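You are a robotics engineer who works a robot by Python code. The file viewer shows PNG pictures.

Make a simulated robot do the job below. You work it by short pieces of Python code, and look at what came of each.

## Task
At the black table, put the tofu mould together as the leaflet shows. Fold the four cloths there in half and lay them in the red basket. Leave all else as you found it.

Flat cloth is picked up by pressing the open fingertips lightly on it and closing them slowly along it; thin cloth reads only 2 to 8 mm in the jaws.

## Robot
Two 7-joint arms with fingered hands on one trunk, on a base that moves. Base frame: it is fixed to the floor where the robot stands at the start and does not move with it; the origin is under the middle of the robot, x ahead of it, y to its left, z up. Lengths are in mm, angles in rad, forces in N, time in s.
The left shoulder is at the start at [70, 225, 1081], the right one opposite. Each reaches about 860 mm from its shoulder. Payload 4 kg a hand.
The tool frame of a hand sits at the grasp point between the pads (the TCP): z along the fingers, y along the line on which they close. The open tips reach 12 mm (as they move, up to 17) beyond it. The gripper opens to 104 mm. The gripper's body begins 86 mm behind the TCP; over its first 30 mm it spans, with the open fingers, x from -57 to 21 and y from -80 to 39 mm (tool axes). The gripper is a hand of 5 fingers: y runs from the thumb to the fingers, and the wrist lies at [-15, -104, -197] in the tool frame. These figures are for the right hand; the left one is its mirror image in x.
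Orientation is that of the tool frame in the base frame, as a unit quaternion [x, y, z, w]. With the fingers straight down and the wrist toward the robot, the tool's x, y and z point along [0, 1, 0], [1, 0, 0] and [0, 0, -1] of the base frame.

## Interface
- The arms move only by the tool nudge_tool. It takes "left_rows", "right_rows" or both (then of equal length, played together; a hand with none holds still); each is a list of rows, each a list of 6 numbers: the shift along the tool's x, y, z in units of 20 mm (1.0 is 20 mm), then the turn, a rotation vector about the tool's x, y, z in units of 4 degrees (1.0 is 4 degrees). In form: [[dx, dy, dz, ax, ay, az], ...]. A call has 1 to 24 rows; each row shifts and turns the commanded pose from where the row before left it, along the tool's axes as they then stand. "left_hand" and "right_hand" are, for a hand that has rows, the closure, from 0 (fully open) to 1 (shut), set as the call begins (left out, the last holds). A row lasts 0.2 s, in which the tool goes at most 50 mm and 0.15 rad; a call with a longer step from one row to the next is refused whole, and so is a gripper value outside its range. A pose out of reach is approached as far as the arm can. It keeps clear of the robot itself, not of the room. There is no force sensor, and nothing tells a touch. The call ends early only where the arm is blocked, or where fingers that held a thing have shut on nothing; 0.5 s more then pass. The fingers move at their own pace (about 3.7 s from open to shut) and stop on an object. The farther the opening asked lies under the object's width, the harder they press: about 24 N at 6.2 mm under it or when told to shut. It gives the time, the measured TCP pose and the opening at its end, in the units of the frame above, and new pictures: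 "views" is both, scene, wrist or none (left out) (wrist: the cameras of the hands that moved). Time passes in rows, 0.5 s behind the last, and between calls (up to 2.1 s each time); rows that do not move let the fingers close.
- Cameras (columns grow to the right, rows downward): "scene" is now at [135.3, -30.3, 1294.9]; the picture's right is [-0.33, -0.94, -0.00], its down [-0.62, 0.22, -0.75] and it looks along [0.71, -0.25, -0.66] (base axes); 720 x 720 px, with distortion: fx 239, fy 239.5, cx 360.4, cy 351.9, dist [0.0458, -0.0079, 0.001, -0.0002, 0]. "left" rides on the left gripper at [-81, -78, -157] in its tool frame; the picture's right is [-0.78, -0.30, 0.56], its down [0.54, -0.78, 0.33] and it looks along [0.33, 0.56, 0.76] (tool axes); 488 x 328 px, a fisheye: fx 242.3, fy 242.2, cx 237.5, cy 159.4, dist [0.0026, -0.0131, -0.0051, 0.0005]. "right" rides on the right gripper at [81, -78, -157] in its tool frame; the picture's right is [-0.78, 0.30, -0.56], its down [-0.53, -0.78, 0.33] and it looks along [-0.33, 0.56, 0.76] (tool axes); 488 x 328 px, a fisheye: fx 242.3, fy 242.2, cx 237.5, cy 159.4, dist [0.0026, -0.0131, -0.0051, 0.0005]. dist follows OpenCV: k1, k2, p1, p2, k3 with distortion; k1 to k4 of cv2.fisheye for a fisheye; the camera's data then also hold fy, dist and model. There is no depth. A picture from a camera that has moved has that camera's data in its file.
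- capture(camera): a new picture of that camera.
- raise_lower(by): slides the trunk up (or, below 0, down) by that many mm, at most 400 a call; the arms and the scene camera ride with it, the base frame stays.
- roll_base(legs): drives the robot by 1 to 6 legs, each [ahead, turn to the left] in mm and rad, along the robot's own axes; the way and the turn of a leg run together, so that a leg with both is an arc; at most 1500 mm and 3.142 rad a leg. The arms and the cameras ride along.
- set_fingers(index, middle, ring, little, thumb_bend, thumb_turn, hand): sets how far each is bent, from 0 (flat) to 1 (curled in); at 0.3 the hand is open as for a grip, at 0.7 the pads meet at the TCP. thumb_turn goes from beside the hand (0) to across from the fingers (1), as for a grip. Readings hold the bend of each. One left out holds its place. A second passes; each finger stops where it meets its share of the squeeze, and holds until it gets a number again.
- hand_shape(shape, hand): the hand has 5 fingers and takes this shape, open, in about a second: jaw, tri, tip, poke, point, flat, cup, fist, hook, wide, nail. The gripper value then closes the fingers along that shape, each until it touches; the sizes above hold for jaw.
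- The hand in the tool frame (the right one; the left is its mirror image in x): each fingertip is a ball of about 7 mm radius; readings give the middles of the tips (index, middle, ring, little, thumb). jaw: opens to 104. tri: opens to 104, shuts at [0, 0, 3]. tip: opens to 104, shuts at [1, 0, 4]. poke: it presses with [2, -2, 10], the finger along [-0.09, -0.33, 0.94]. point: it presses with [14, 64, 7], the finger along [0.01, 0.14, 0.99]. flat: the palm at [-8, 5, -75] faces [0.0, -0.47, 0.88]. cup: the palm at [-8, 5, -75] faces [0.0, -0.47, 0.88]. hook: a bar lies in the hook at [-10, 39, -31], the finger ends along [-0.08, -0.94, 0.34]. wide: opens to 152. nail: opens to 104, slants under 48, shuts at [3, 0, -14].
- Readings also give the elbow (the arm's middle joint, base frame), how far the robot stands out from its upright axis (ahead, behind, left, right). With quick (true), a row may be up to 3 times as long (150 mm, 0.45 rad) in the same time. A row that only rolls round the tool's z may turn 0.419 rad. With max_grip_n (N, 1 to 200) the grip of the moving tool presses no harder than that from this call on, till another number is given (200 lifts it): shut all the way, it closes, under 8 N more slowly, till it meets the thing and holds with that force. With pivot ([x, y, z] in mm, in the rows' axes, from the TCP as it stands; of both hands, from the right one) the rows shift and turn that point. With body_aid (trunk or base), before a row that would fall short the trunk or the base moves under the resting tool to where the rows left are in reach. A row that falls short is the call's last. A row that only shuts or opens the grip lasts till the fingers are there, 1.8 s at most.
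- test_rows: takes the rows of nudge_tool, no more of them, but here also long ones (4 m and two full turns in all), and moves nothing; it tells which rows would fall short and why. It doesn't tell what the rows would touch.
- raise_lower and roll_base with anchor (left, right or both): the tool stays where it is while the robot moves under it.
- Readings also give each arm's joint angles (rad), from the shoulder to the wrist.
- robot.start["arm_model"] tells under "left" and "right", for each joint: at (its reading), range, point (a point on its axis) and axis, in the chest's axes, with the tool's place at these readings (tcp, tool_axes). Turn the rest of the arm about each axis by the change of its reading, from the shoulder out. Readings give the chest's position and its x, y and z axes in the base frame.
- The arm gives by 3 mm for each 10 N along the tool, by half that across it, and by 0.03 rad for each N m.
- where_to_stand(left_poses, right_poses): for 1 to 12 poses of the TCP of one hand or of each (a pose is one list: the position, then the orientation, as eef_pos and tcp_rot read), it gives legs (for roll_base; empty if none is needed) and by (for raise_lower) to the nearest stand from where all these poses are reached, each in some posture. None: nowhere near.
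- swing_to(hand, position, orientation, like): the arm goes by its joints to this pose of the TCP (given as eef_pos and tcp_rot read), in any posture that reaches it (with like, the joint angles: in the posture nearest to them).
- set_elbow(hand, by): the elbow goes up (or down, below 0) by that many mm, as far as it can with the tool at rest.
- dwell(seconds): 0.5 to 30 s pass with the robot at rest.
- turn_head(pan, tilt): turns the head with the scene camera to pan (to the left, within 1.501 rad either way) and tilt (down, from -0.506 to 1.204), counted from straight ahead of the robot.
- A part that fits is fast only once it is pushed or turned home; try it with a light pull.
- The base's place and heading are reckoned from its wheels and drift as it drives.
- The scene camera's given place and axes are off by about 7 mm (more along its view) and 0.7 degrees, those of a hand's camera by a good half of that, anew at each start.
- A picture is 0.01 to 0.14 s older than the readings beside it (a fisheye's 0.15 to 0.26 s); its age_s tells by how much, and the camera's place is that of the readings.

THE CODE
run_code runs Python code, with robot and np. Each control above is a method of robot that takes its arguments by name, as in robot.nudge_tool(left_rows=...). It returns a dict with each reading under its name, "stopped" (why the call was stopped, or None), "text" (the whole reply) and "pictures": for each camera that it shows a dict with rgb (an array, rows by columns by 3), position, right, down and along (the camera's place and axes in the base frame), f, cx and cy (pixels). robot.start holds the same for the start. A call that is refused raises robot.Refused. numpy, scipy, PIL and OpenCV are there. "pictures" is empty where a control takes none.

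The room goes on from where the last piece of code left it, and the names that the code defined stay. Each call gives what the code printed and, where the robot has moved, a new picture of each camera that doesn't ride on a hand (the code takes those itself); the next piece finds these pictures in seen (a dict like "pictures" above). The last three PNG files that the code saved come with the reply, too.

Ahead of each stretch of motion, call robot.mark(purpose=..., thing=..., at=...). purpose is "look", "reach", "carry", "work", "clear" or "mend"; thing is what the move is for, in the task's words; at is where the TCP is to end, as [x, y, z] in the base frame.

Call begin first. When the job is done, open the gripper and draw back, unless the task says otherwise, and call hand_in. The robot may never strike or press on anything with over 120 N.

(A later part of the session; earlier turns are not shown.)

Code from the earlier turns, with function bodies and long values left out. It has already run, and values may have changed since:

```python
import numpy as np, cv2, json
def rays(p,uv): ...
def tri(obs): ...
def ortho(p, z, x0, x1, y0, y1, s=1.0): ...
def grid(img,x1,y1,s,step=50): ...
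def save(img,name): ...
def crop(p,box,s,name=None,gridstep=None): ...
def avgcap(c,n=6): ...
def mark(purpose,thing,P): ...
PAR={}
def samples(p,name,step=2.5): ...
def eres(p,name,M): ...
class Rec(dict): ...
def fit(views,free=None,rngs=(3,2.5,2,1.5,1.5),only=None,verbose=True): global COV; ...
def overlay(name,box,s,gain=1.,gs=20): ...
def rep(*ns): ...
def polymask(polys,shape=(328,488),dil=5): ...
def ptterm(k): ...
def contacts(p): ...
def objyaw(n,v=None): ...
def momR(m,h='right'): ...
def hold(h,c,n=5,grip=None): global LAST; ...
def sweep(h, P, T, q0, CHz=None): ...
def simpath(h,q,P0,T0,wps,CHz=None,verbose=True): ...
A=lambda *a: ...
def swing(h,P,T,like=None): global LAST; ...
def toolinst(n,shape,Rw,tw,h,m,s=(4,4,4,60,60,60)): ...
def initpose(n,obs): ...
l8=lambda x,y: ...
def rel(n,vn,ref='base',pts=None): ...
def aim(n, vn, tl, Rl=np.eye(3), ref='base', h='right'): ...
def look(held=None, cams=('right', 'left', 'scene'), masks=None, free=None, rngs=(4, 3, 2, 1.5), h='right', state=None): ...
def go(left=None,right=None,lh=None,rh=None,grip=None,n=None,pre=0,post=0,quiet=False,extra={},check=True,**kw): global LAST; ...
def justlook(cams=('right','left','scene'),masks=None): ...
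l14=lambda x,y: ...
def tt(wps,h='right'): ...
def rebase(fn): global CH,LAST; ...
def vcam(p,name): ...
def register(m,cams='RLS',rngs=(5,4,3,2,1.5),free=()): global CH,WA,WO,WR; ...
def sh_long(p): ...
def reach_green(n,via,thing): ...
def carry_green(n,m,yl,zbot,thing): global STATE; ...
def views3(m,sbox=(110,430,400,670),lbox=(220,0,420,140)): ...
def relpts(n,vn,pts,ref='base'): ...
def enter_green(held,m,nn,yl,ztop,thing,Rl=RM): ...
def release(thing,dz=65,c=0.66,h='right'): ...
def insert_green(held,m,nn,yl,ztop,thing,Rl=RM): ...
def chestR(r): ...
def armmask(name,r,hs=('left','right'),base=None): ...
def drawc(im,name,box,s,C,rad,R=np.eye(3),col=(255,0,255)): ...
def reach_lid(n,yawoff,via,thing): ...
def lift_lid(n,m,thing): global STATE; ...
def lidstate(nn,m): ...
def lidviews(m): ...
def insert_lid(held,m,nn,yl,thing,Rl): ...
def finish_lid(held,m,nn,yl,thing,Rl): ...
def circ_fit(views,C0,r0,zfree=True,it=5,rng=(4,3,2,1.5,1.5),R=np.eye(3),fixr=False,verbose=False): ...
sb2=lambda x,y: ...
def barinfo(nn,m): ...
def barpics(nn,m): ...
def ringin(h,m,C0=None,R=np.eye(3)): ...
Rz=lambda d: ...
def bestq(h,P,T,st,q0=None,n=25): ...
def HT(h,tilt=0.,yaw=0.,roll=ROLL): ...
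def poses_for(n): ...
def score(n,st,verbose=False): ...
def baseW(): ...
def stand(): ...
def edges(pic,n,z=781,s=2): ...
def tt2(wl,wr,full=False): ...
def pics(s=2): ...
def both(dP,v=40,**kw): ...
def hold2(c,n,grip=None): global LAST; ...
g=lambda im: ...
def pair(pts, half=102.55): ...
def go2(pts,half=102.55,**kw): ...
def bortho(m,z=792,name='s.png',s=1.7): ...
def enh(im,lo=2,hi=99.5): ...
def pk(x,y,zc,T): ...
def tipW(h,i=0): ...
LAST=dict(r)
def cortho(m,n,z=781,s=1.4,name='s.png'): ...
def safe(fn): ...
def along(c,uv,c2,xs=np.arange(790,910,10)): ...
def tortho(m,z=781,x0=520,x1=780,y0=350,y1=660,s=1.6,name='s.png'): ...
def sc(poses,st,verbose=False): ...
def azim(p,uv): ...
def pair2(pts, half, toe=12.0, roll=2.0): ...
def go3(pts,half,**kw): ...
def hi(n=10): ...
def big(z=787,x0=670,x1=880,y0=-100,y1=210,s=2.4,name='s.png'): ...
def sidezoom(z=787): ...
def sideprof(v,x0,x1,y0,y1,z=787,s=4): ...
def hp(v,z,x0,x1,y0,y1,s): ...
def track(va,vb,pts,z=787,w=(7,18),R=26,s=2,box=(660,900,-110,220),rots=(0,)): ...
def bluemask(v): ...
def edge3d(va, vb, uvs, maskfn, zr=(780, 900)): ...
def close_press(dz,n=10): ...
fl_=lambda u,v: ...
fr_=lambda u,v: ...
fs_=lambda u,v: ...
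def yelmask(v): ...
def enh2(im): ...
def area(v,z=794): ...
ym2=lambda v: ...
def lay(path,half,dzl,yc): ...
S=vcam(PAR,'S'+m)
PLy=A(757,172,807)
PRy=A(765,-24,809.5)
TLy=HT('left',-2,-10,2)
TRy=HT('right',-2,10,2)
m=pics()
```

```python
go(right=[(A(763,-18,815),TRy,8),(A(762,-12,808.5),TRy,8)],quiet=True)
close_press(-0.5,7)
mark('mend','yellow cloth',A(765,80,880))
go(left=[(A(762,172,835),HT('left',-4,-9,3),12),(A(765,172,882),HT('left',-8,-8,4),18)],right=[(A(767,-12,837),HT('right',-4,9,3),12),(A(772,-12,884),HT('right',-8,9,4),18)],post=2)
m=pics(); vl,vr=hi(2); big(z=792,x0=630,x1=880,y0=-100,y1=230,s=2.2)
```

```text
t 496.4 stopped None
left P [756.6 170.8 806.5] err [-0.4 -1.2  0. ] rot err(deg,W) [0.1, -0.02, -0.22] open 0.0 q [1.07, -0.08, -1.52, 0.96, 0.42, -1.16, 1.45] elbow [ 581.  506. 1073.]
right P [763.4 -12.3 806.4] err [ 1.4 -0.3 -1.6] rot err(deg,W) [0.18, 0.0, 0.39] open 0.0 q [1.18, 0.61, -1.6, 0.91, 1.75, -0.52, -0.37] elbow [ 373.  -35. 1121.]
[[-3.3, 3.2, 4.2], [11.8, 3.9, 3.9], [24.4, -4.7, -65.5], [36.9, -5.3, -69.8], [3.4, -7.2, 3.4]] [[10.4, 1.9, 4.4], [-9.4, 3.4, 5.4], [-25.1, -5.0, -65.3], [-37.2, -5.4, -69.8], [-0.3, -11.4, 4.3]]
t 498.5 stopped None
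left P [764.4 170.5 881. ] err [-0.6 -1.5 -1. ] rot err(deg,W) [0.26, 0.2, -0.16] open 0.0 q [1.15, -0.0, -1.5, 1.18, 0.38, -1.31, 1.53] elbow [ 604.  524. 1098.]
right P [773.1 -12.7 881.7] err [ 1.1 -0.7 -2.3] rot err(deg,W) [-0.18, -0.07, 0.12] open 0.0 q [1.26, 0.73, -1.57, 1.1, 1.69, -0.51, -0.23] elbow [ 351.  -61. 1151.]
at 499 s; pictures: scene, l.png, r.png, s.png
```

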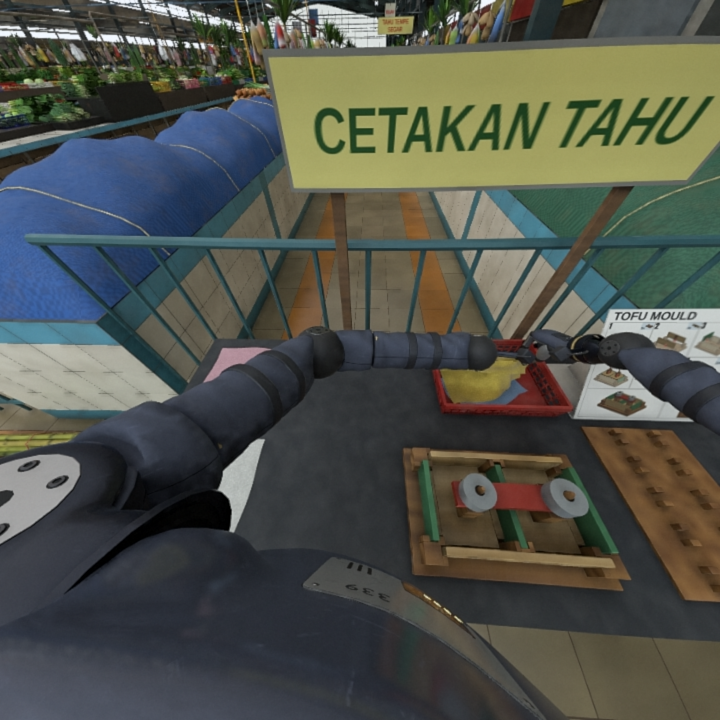

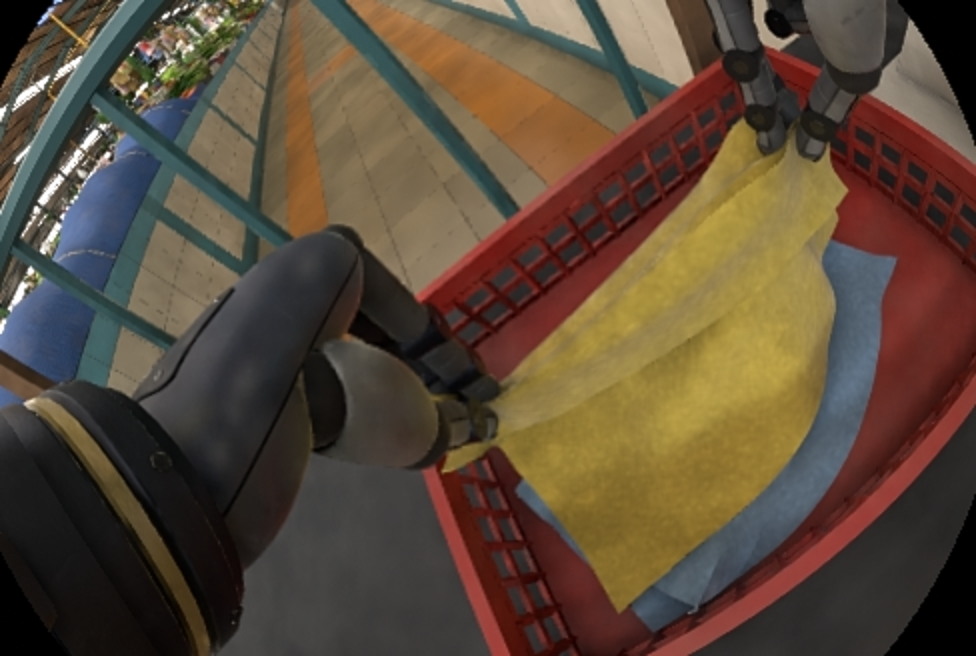

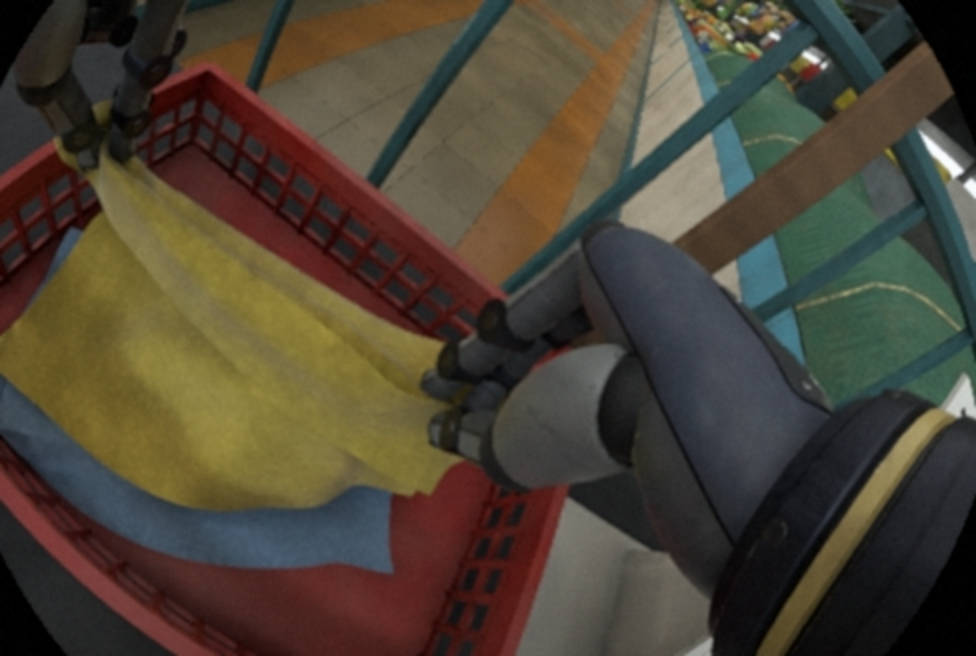

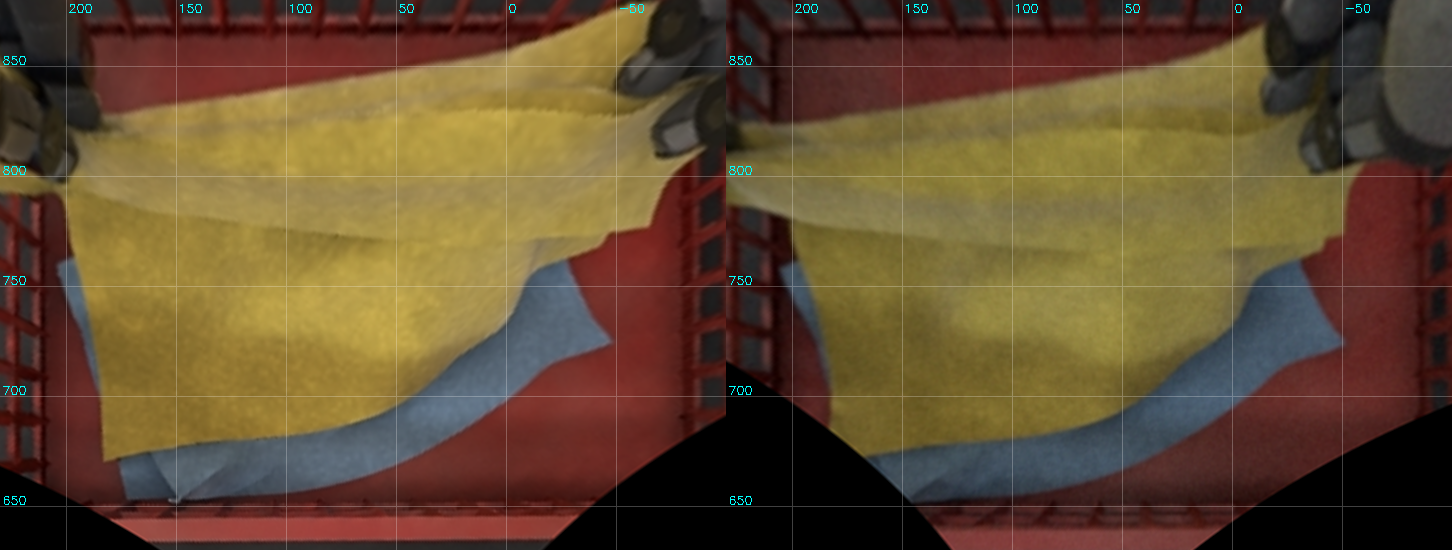

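```python
mark('mend','yellow cloth',A(730,400,1070))
wl,wr=pair2([(740,80,960,-10,2,24),(720,82,1065,-14,0,26),(735,380,1070,-12,0,40)],92,8,5)
if tt2(wl,wr):
    go(left=wl,right=wr,post=3)
    m=pics(); vl,vr=hi(4); S=vcam(PAR,'S'+m); pS,_=avgcap('scene',10); S=dict(S); S['rgb']=pS['rgb']
    save(np.hstack([grid(ortho(v,790,630,880,-100,230,2.2),880,230,2.2) for v in (S,vl)]),'s.png')
```

```text
17 every row is in reach
t 502.9 stopped None
left P [ 735.1  471.2 1069.6] err [ 0.1 -0.8 -0.4] rot err(deg,W) [-0.04, -0.16, -0.21] open 0.0 q [1.27, 0.98, -1.2, 2.3, 0.68, -1.55, 1.4] elbow [ 588.  828. 1179.]
right P [ 735.   288.5 1067.2] err [-0.   0.5 -2.8] rot err(deg,W) [-0.08, -0.01, 0.22] open 0.0 q [1.61, 0.5, -1.6, 1.85, 0.9, -1.0, 1.12] elbow [ 420.  -17. 1242.]
at 506 s; pictures: scene, l.png, r.png, s.png
```

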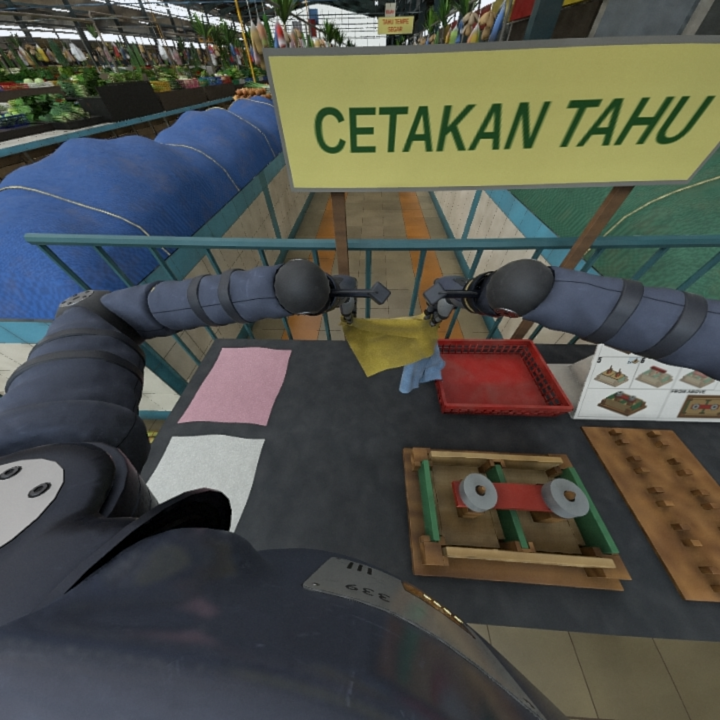

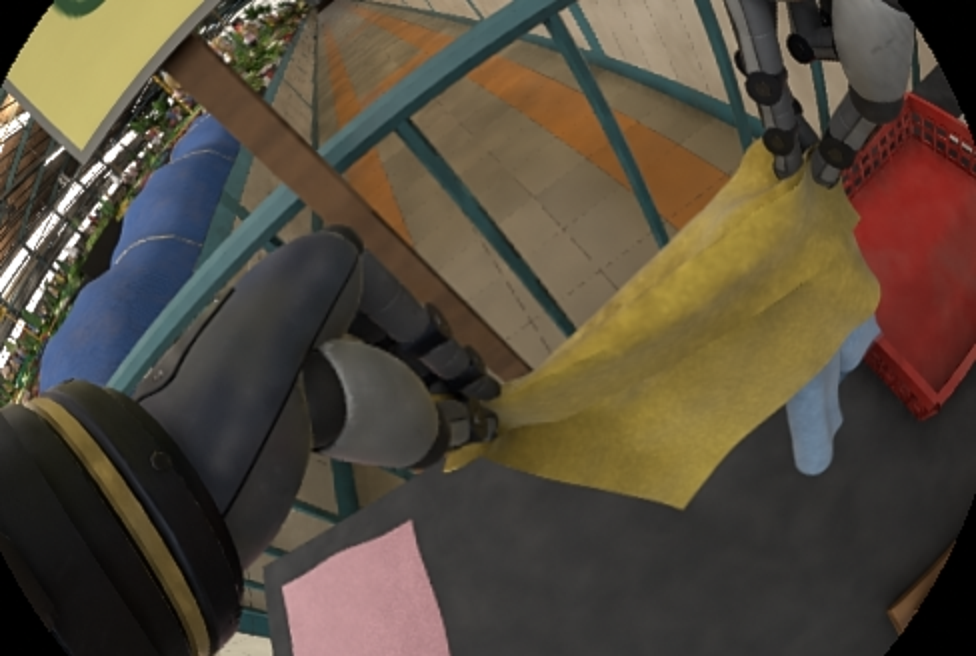

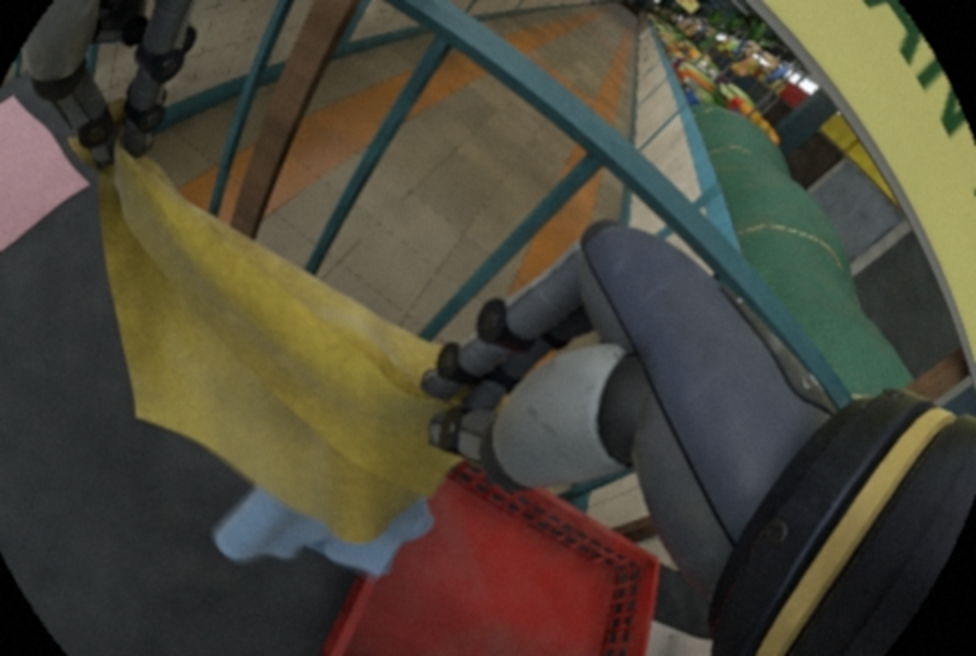

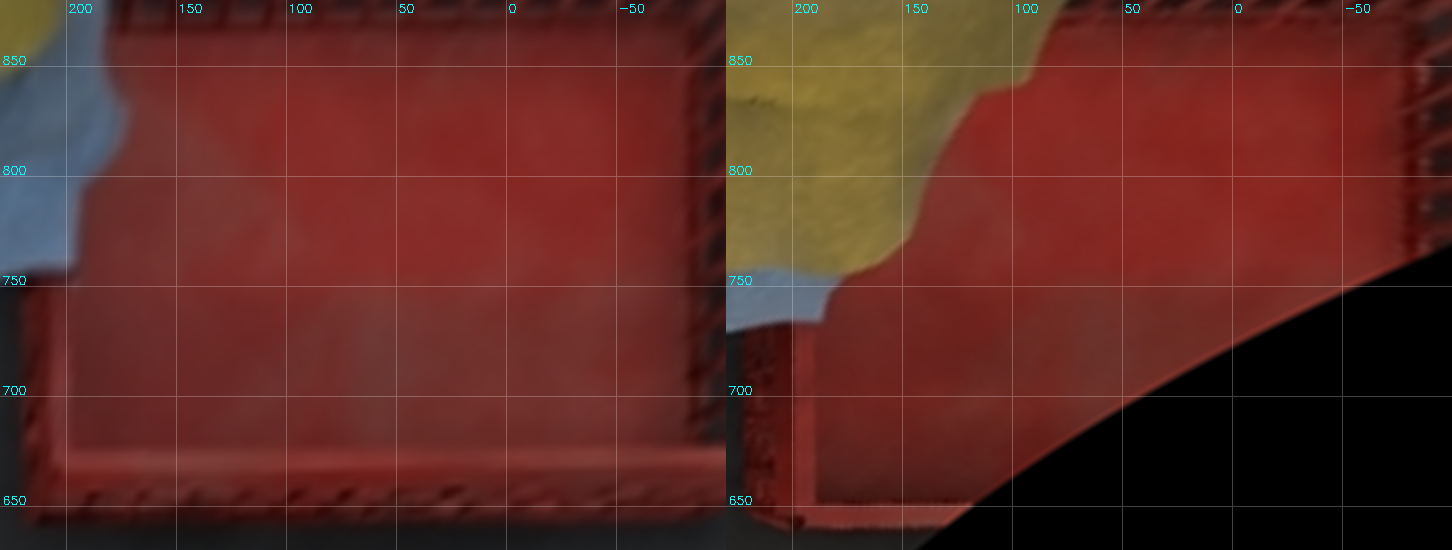

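```python
m=pics(); vl,vr=hi(6); S=vcam(PAR,'S'+m); pS,_=avgcap('scene',10); S=dict(S); S['rgb']=pS['rgb']
save(crop(S,(330,295,470,405),7),'s.png')
print(tri([(vl,(812/2,468/2)),(vr,(232/2,552/2)),(S,(405,392))]))
print(tri([(vl,(684/2,508/2)),(vr,(136/2,415/2)),(S,(367,376))]))
```

```text
(array([679.5, 326.5, 831.5]), [array([ 3.2, -4. ]), array([-2.1, -2.1]), array([-1.1,  1. ])])
(array([706.3, 431.6, 872.7]), [array([-0.5, -0.9]), array([-0.7,  0.4]), array([0.2, 0.2])])
at 507 s; pictures: l.png, r.png, s.png
```

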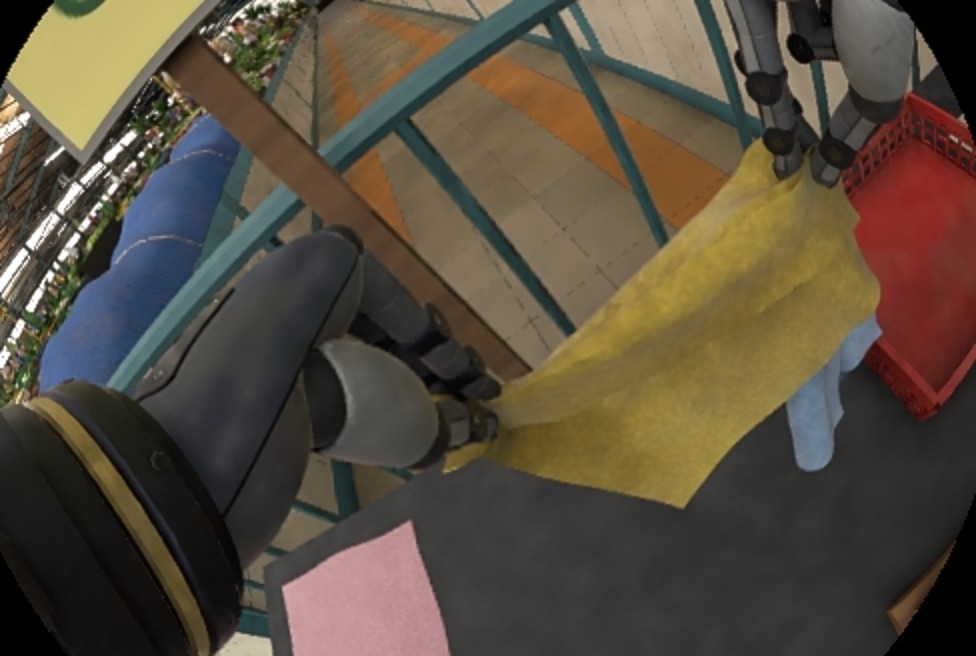

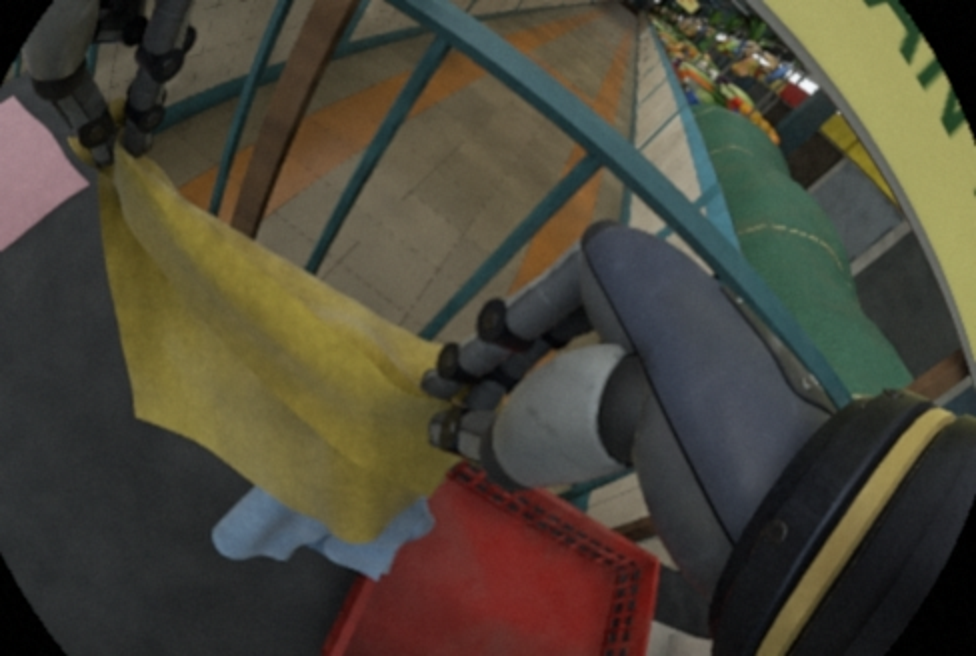

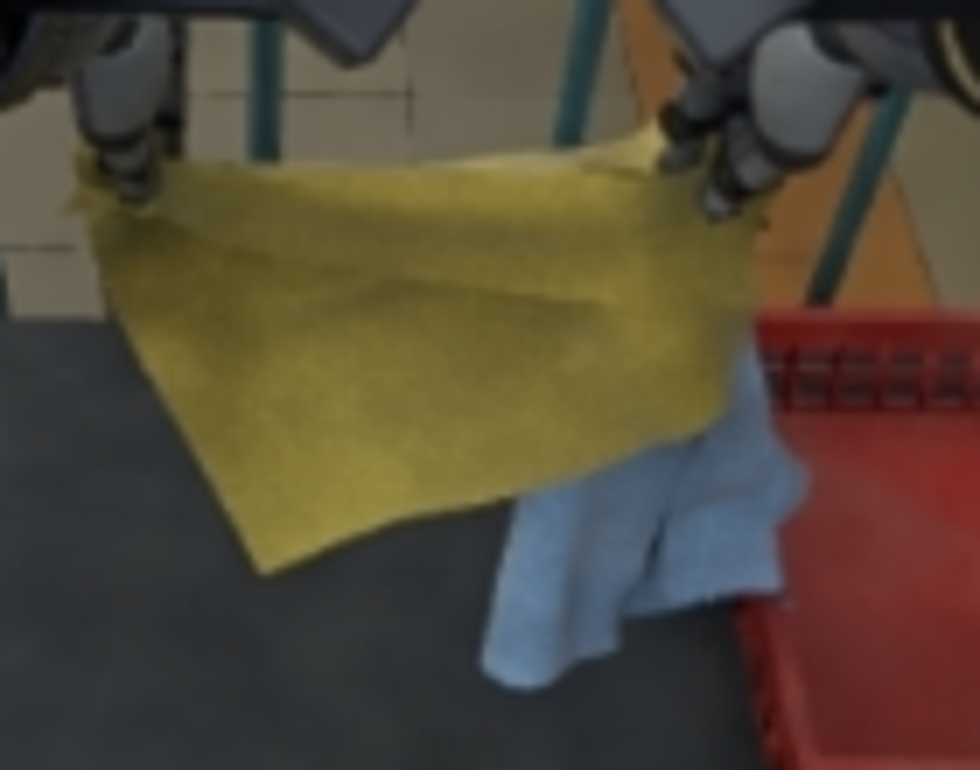

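```python
m=pics()
v=vcam(PAR,'S'+m); save(crop(v,(100,100,620,620),2),'s.png')
print(LAST['text'])
```

```text
time_s: 502.9
left_eef_pos: [937.2, -175.1, 1069.6]
left_tcp_rot: [0.651, 0.751, 0.052, 0.102]
left_opening: 0.0
left_shape: tri
left_bend: [0.7, 0.71, 1.0, 1.0, 0.7, 1.0]
left_fingertips: [[-3.3, 3.2, 4.2], [11.8, 3.9, 3.9], [24.9, -3.8, -65.7], [36.9, -5.3, -69.8], [3.4, -7.2, 3.4]]
left_joint angles: [1.272, 0.981, -1.203, 2.302, 0.684, -1.552, 1.405]
left_elbow: [693.0, 124.0, 1179.0]
right_eef_pos: [990.2, -349.9, 1067.2]
right_tcp_rot: [0.529, 0.841, 0.111, 0.02]
right_opening: 0.0
right_shape: tri
right_bend: [0.7, 0.71, 1.0, 1.0, 0.7, 1.0]
right_fingertips: [[10.4, 1.9, 4.4], [-9.4, 3.4, 5.4], [-25.0, -4.9, -65.9], [-37.2, -5.4, -69.8], [-0.3, -11.4, 4.3]]
right_joint angles: [1.609, 0.504, -1.599, 1.848, 0.904, -0.997, 1.121]
right_elbow: [778.0, -734.0, 1242.0]
left joints allow a turn about the tool's z of: [4.189, -1.571]
right joints allow a turn about the tool's z of: [2.443, -3.316]
trunk travel left (down, up): [-726.0, 214.0]
robot x, y, heading: [420.7, -358.9, -0.024]
stands out: [610.0, 270.0, 560.0, 430.0]
chest position: [418.7, -358.4, 1230.3]
chest axes: [[0.9997, -0.0253, -0.0002], [0.0253, 0.9997, -0.0001], [0.0002, 0.0001, 1.0]]
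head pan, tilt: [0.349, 0.85]
at 507 s; pictures: l.png, r.png, s.png
```

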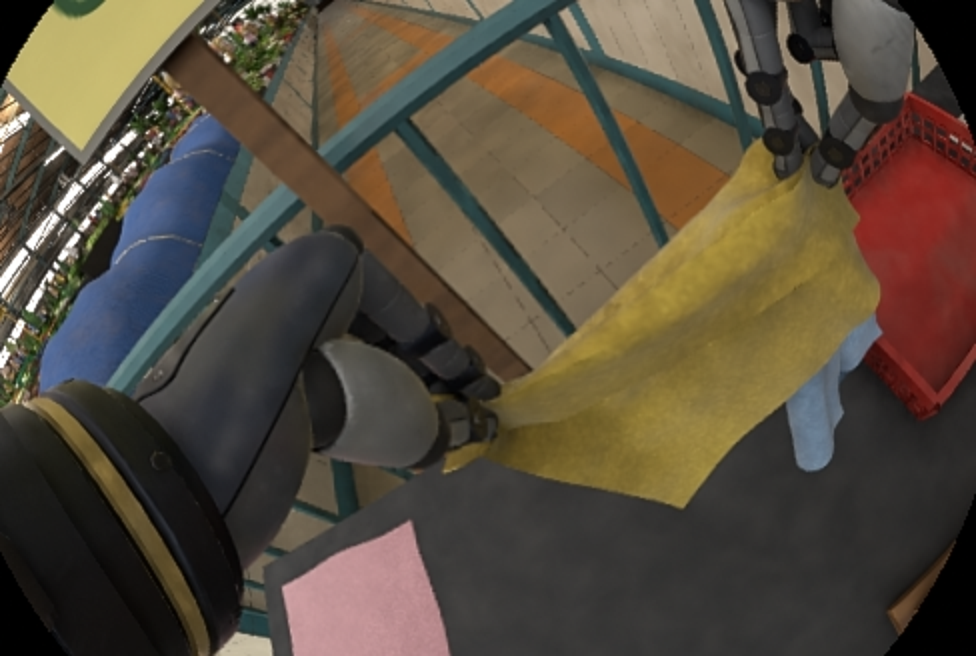

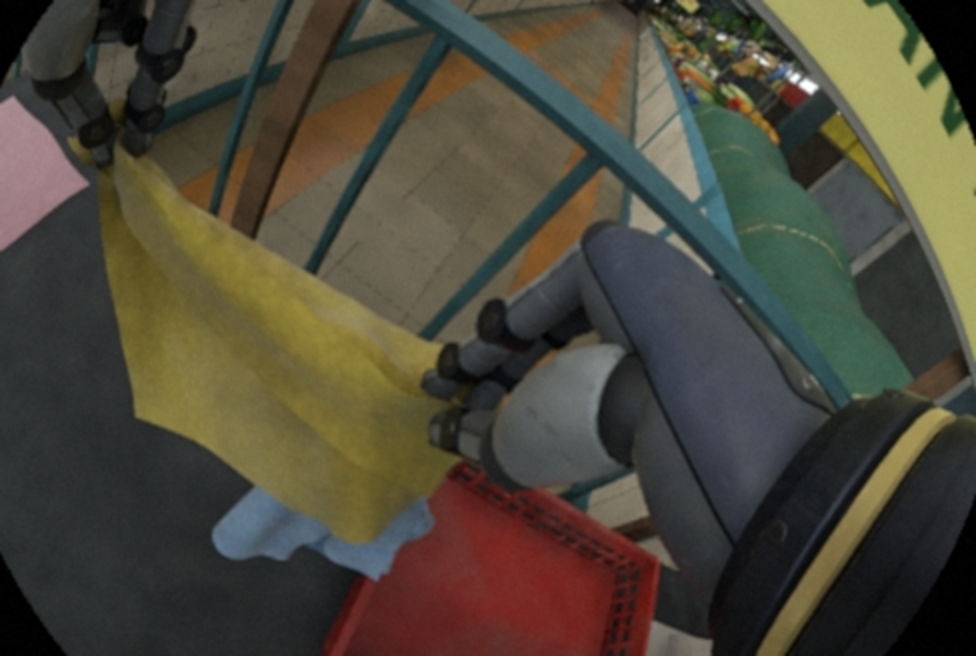

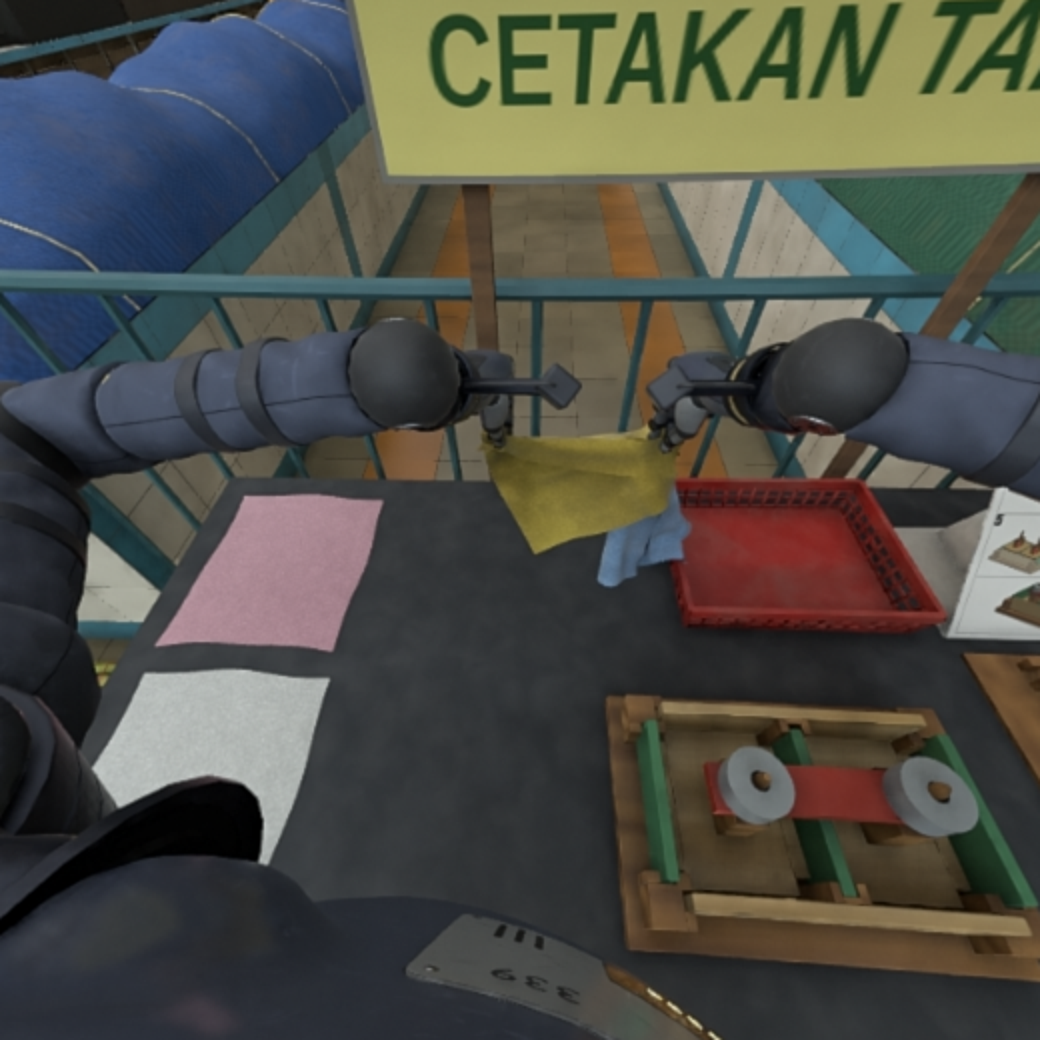

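```python
vl,vr=hi(12)
p,_=avgcap('scene',12); vs=dict(vcam(PAR,'S'+m)); vs['rgb']=p['rgb']
def enh(im,g=0.75): return (255*(np.clip(im/200.,0,1))**g).astype(np.uint8)
save(enh(crop(vl,(200,50,470,270),4,gridstep=20)),'l.png')
save(enh(crop(vr,(20,40,290,300),4,gridstep=20)),'r.png')
save(enh(crop(vs,(325,290,465,405),7,gridstep=20)),'s.png')
```

```text
at 507 s; pictures: l.png, r.png, s.png
```

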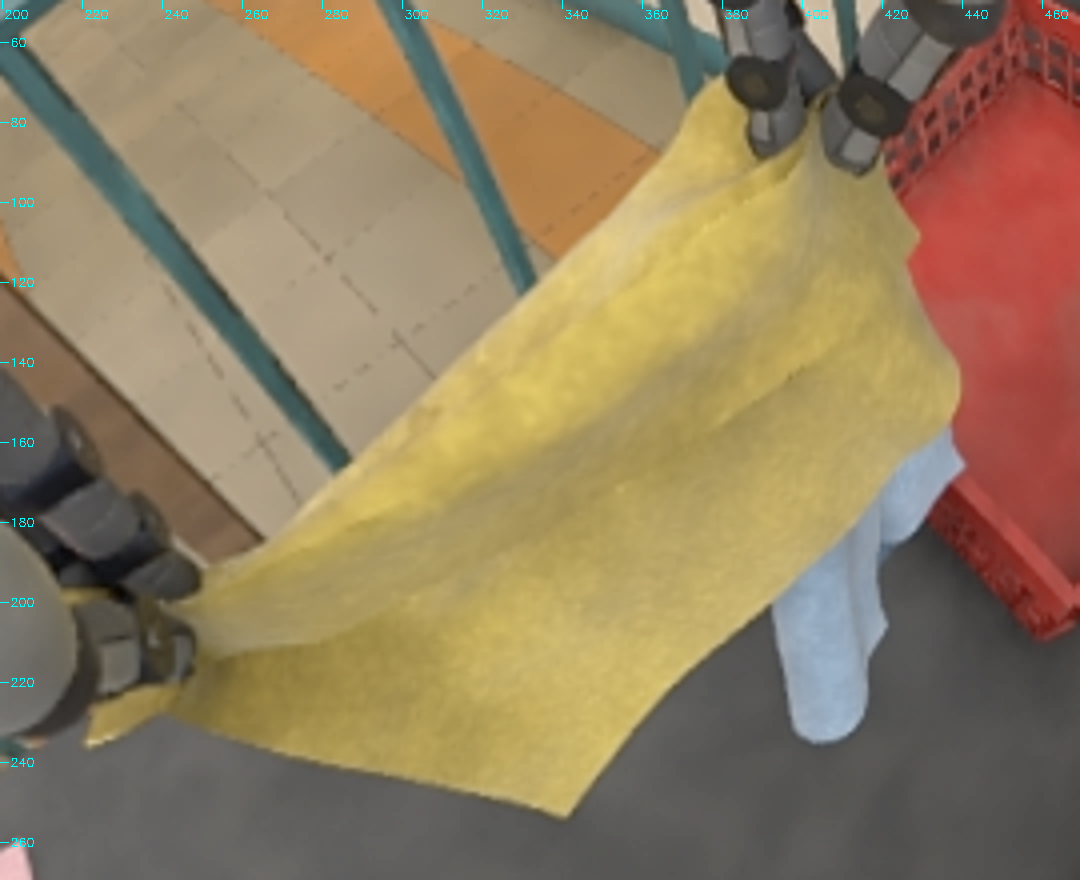

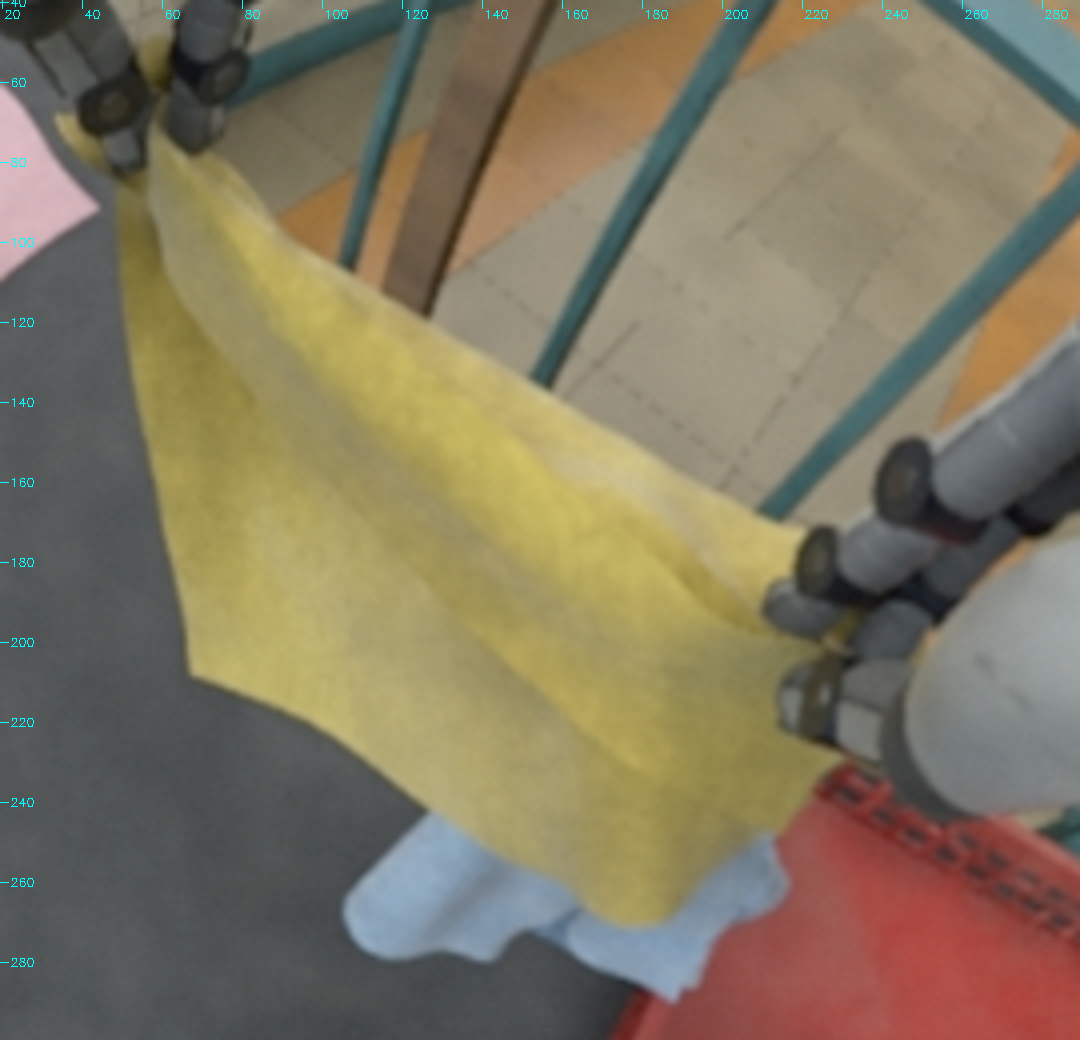

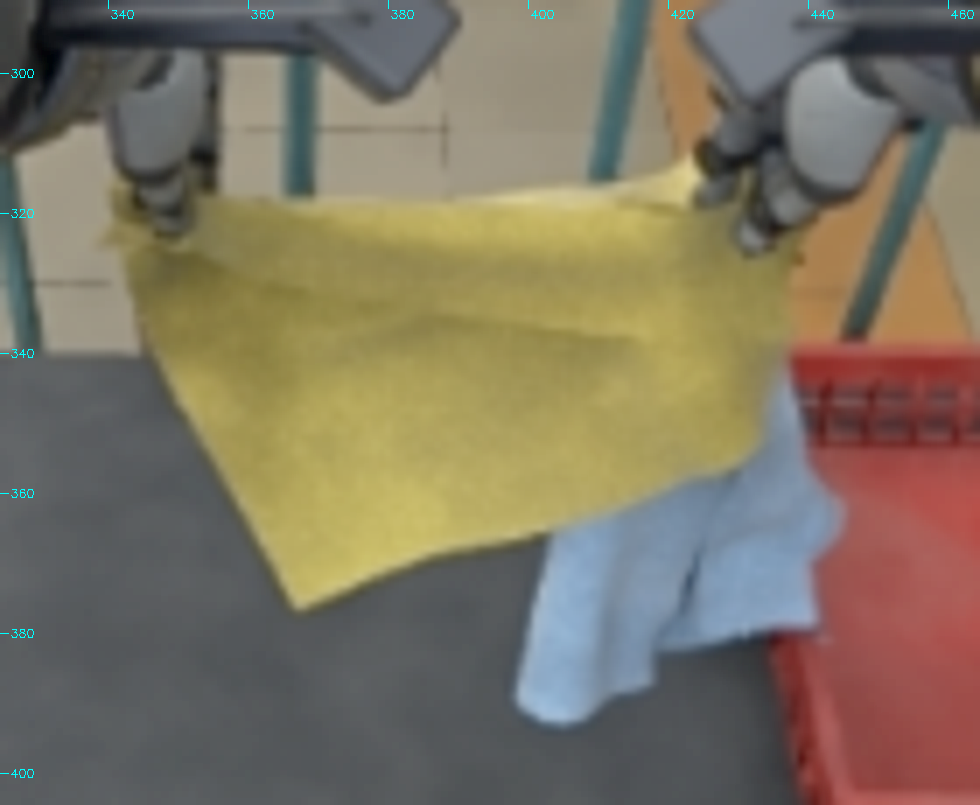

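```python
print(tri([(vl,(157,104)),(vs,(341.5,244.5)),(vr,(176,-3))]))
print(tri([(vl,(157,104)),(vs,(341.5,244.5))]))
print('free corner',tri([(vl,(341,254)),(vs,(367,377)),(vr,(66,208))]))
print('crease end',tri([(vl,(438,149)),(vs,(431,355)),(vr,(180,271))]))
print('blue low',tri([(vl,(405,235)),(vs,(404,393)),(vr,(107,272))]))
print('blue corner',tri([(vl,(440,166)),(vs,(441.5,379)),(vr,(188,289))]))
print('blue corner2',tri([(vl,(421,206)),(vs,(418,387)),(vr,(142,279))]))
yc=415
path=[(728,1040,-12,0,8,5,25),(760,985,-14,0,8,5,22),(825,900,-19,0,8,5,22),(880,822,-24,0,8,5,18)]
wl,wr=lay(path,92,0,yc); tt2(wl,wr,True)
print(sc([(880,415,822,-24,92,5),(870,540,800,-24,100,6),(860,540,800,-18,100,6),(750,545,792,-12,103,6),(760,545,1080,-12,100,6),(650,545,800,-6,100,6)],stand()))
```

```text
(array([ 996.8,  522.1, 1087.9]), [array([ 3. , -8.2]), array([-3.7,  6.2]), array([ 2.5, -4.6])])
(array([ 961.7,  515.1, 1107.2]), [array([ -1.6, -10.5]), array([-2.9,  5.6])])
free corner (array([705.4, 432.8, 870.8]), [array([0.3, 0.3]), array([-0.3, -0.2]), array([0.4, 0.3])])
crease end (array([693.6, 279. , 983.5]), [array([ 0.2, -0.4]), array([0.1, 0.2]), array([-0.6, -0.6])])
blue low (array([675.2, 334. , 838.8]), [array([ 2.5, -1.2]), array([-2.4, -0.1]), array([1.6, 0.6])])
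blue corner (array([718.7, 218.6, 846.9]), [array([ 0.1, -0.4]), array([-0.5,  0.1]), array([0.4, 0.3])])
blue corner2 (array([696. , 287.2, 837.3]), [array([ 0.3, -1.1]), array([-0.6,  0.2]), array([-0.1,  0.4])])
16 every row is in reach
left fingertips at the last pose, as now bent (base frame): [[1071.0, -103.0, 819.0], [1070.0, -88.0, 819.0], [1033.0, -74.0, 877.0], [1029.0, -63.0, 880.0], [1060.0, -97.0, 814.0]]
right fingertips at the last pose, as now bent (base frame): [[1117.0, -264.0, 817.0], [1128.0, -280.0, 816.0], [1105.0, -315.0, 876.0], [1108.0, -327.0, 878.0], [1111.0, -278.0, 811.0]]
[0.41, 0.1, 0.12, 0.38, 0.21, 0.3]
at 507 s; pictures: scene
```

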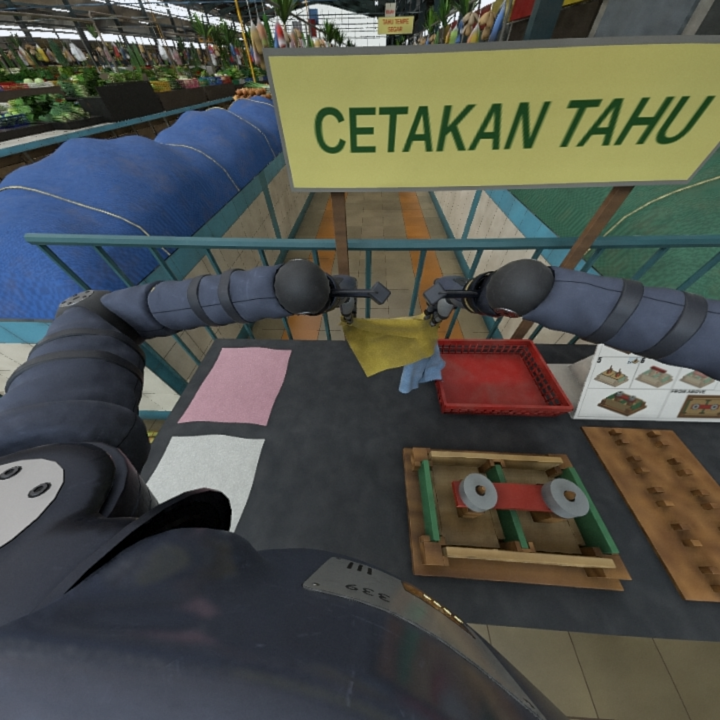

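```python
def xzray(v,uv):
    d=rays(v,[uv])[0]; return v['position'][[0,2]],d[[0,2]]/np.linalg.norm(d[[0,2]])
def xz(obs):
    M=np.zeros((2,2));b=np.zeros(2)
    for v,uv in obs:
        p,d=xzray(v,uv); N=np.eye(2)-np.outer(d,d); M+=N;b+=N@p
    return np.linalg.solve(M,b)
print('top rail',xz([(vs,(380,245)),(vl,(200,50)),(vr,(270,55))]))
print('post',tri([(vs,(341,235)),(vl,(150,93)),(vr,(150,52))]))
# vertical things: intersect in xy
def xy(obs):
    M=np.zeros((2,2));b=np.zeros(2)
    for v,uv in obs:
        d=rays(v,[uv])[0][:2]; d/=np.linalg.norm(d); p=v['position'][:2]; N=np.eye(2)-np.outer(d,d); M+=N;b+=N@p
    return np.linalg.solve(M,b)
print('post xy',xy([(vs,(341,235)),(vl,(215,135)),(vr,(140,70))]))
print('sign bottom',xz([(vs,(400,190)),(vl,(75,37))]))
```

```text
top rail [1029.4 1087.8]
post (array([ 798.8,  458.7, 1157. ]), [array([15.1, 29.7]), array([15.7, -9. ]), array([  1.7, -82. ])])
post xy [950.5 499.5]
sign bottom [ 927.8 1255.1]
at 507 s; pictures: none, as the robot has not moved
```

```python
mark('mend','blue and yellow cloths',A(872,328,822))
wl1,wr1=lay([(722,1058,-12,0,8,5,20)],92,0,420)
path=[(735,1020,-12,0,8,5,20),(775,965,-15,0,8,5,20),(830,890,-20,0,8,5,20),(872,824,-24,0,8,5,18)]
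wl,wr=lay(path,92,0,420)
safe(lambda: go(left=wl1+wl,right=wr1+wr,post=3))
m=pics(); tortho(m,785,600,930,200,560,1.3)
```

```text
t 511.8 stopped None
left P [872.2 511.1 823.2] err [ 0.2 -0.9 -0.8] rot err(deg,W) [-0.03, 0.14, 0.02] open 0.0 q [0.81, 0.88, -1.36, 1.61, -0.14, -0.8, 1.69] elbow [ 557.  814. 1077.]
right P [872.  328.4 821.7] err [-0.   0.4 -2.3] rot err(deg,W) [-0.25, -0.18, 0.23] open 0.0 q [1.07, 0.06, -1.61, 0.92, 0.11, -0.39, 1.34] elbow [ 456.  121. 1070.]
at 512 s; pictures: scene, l.png, r.png, s.png
```

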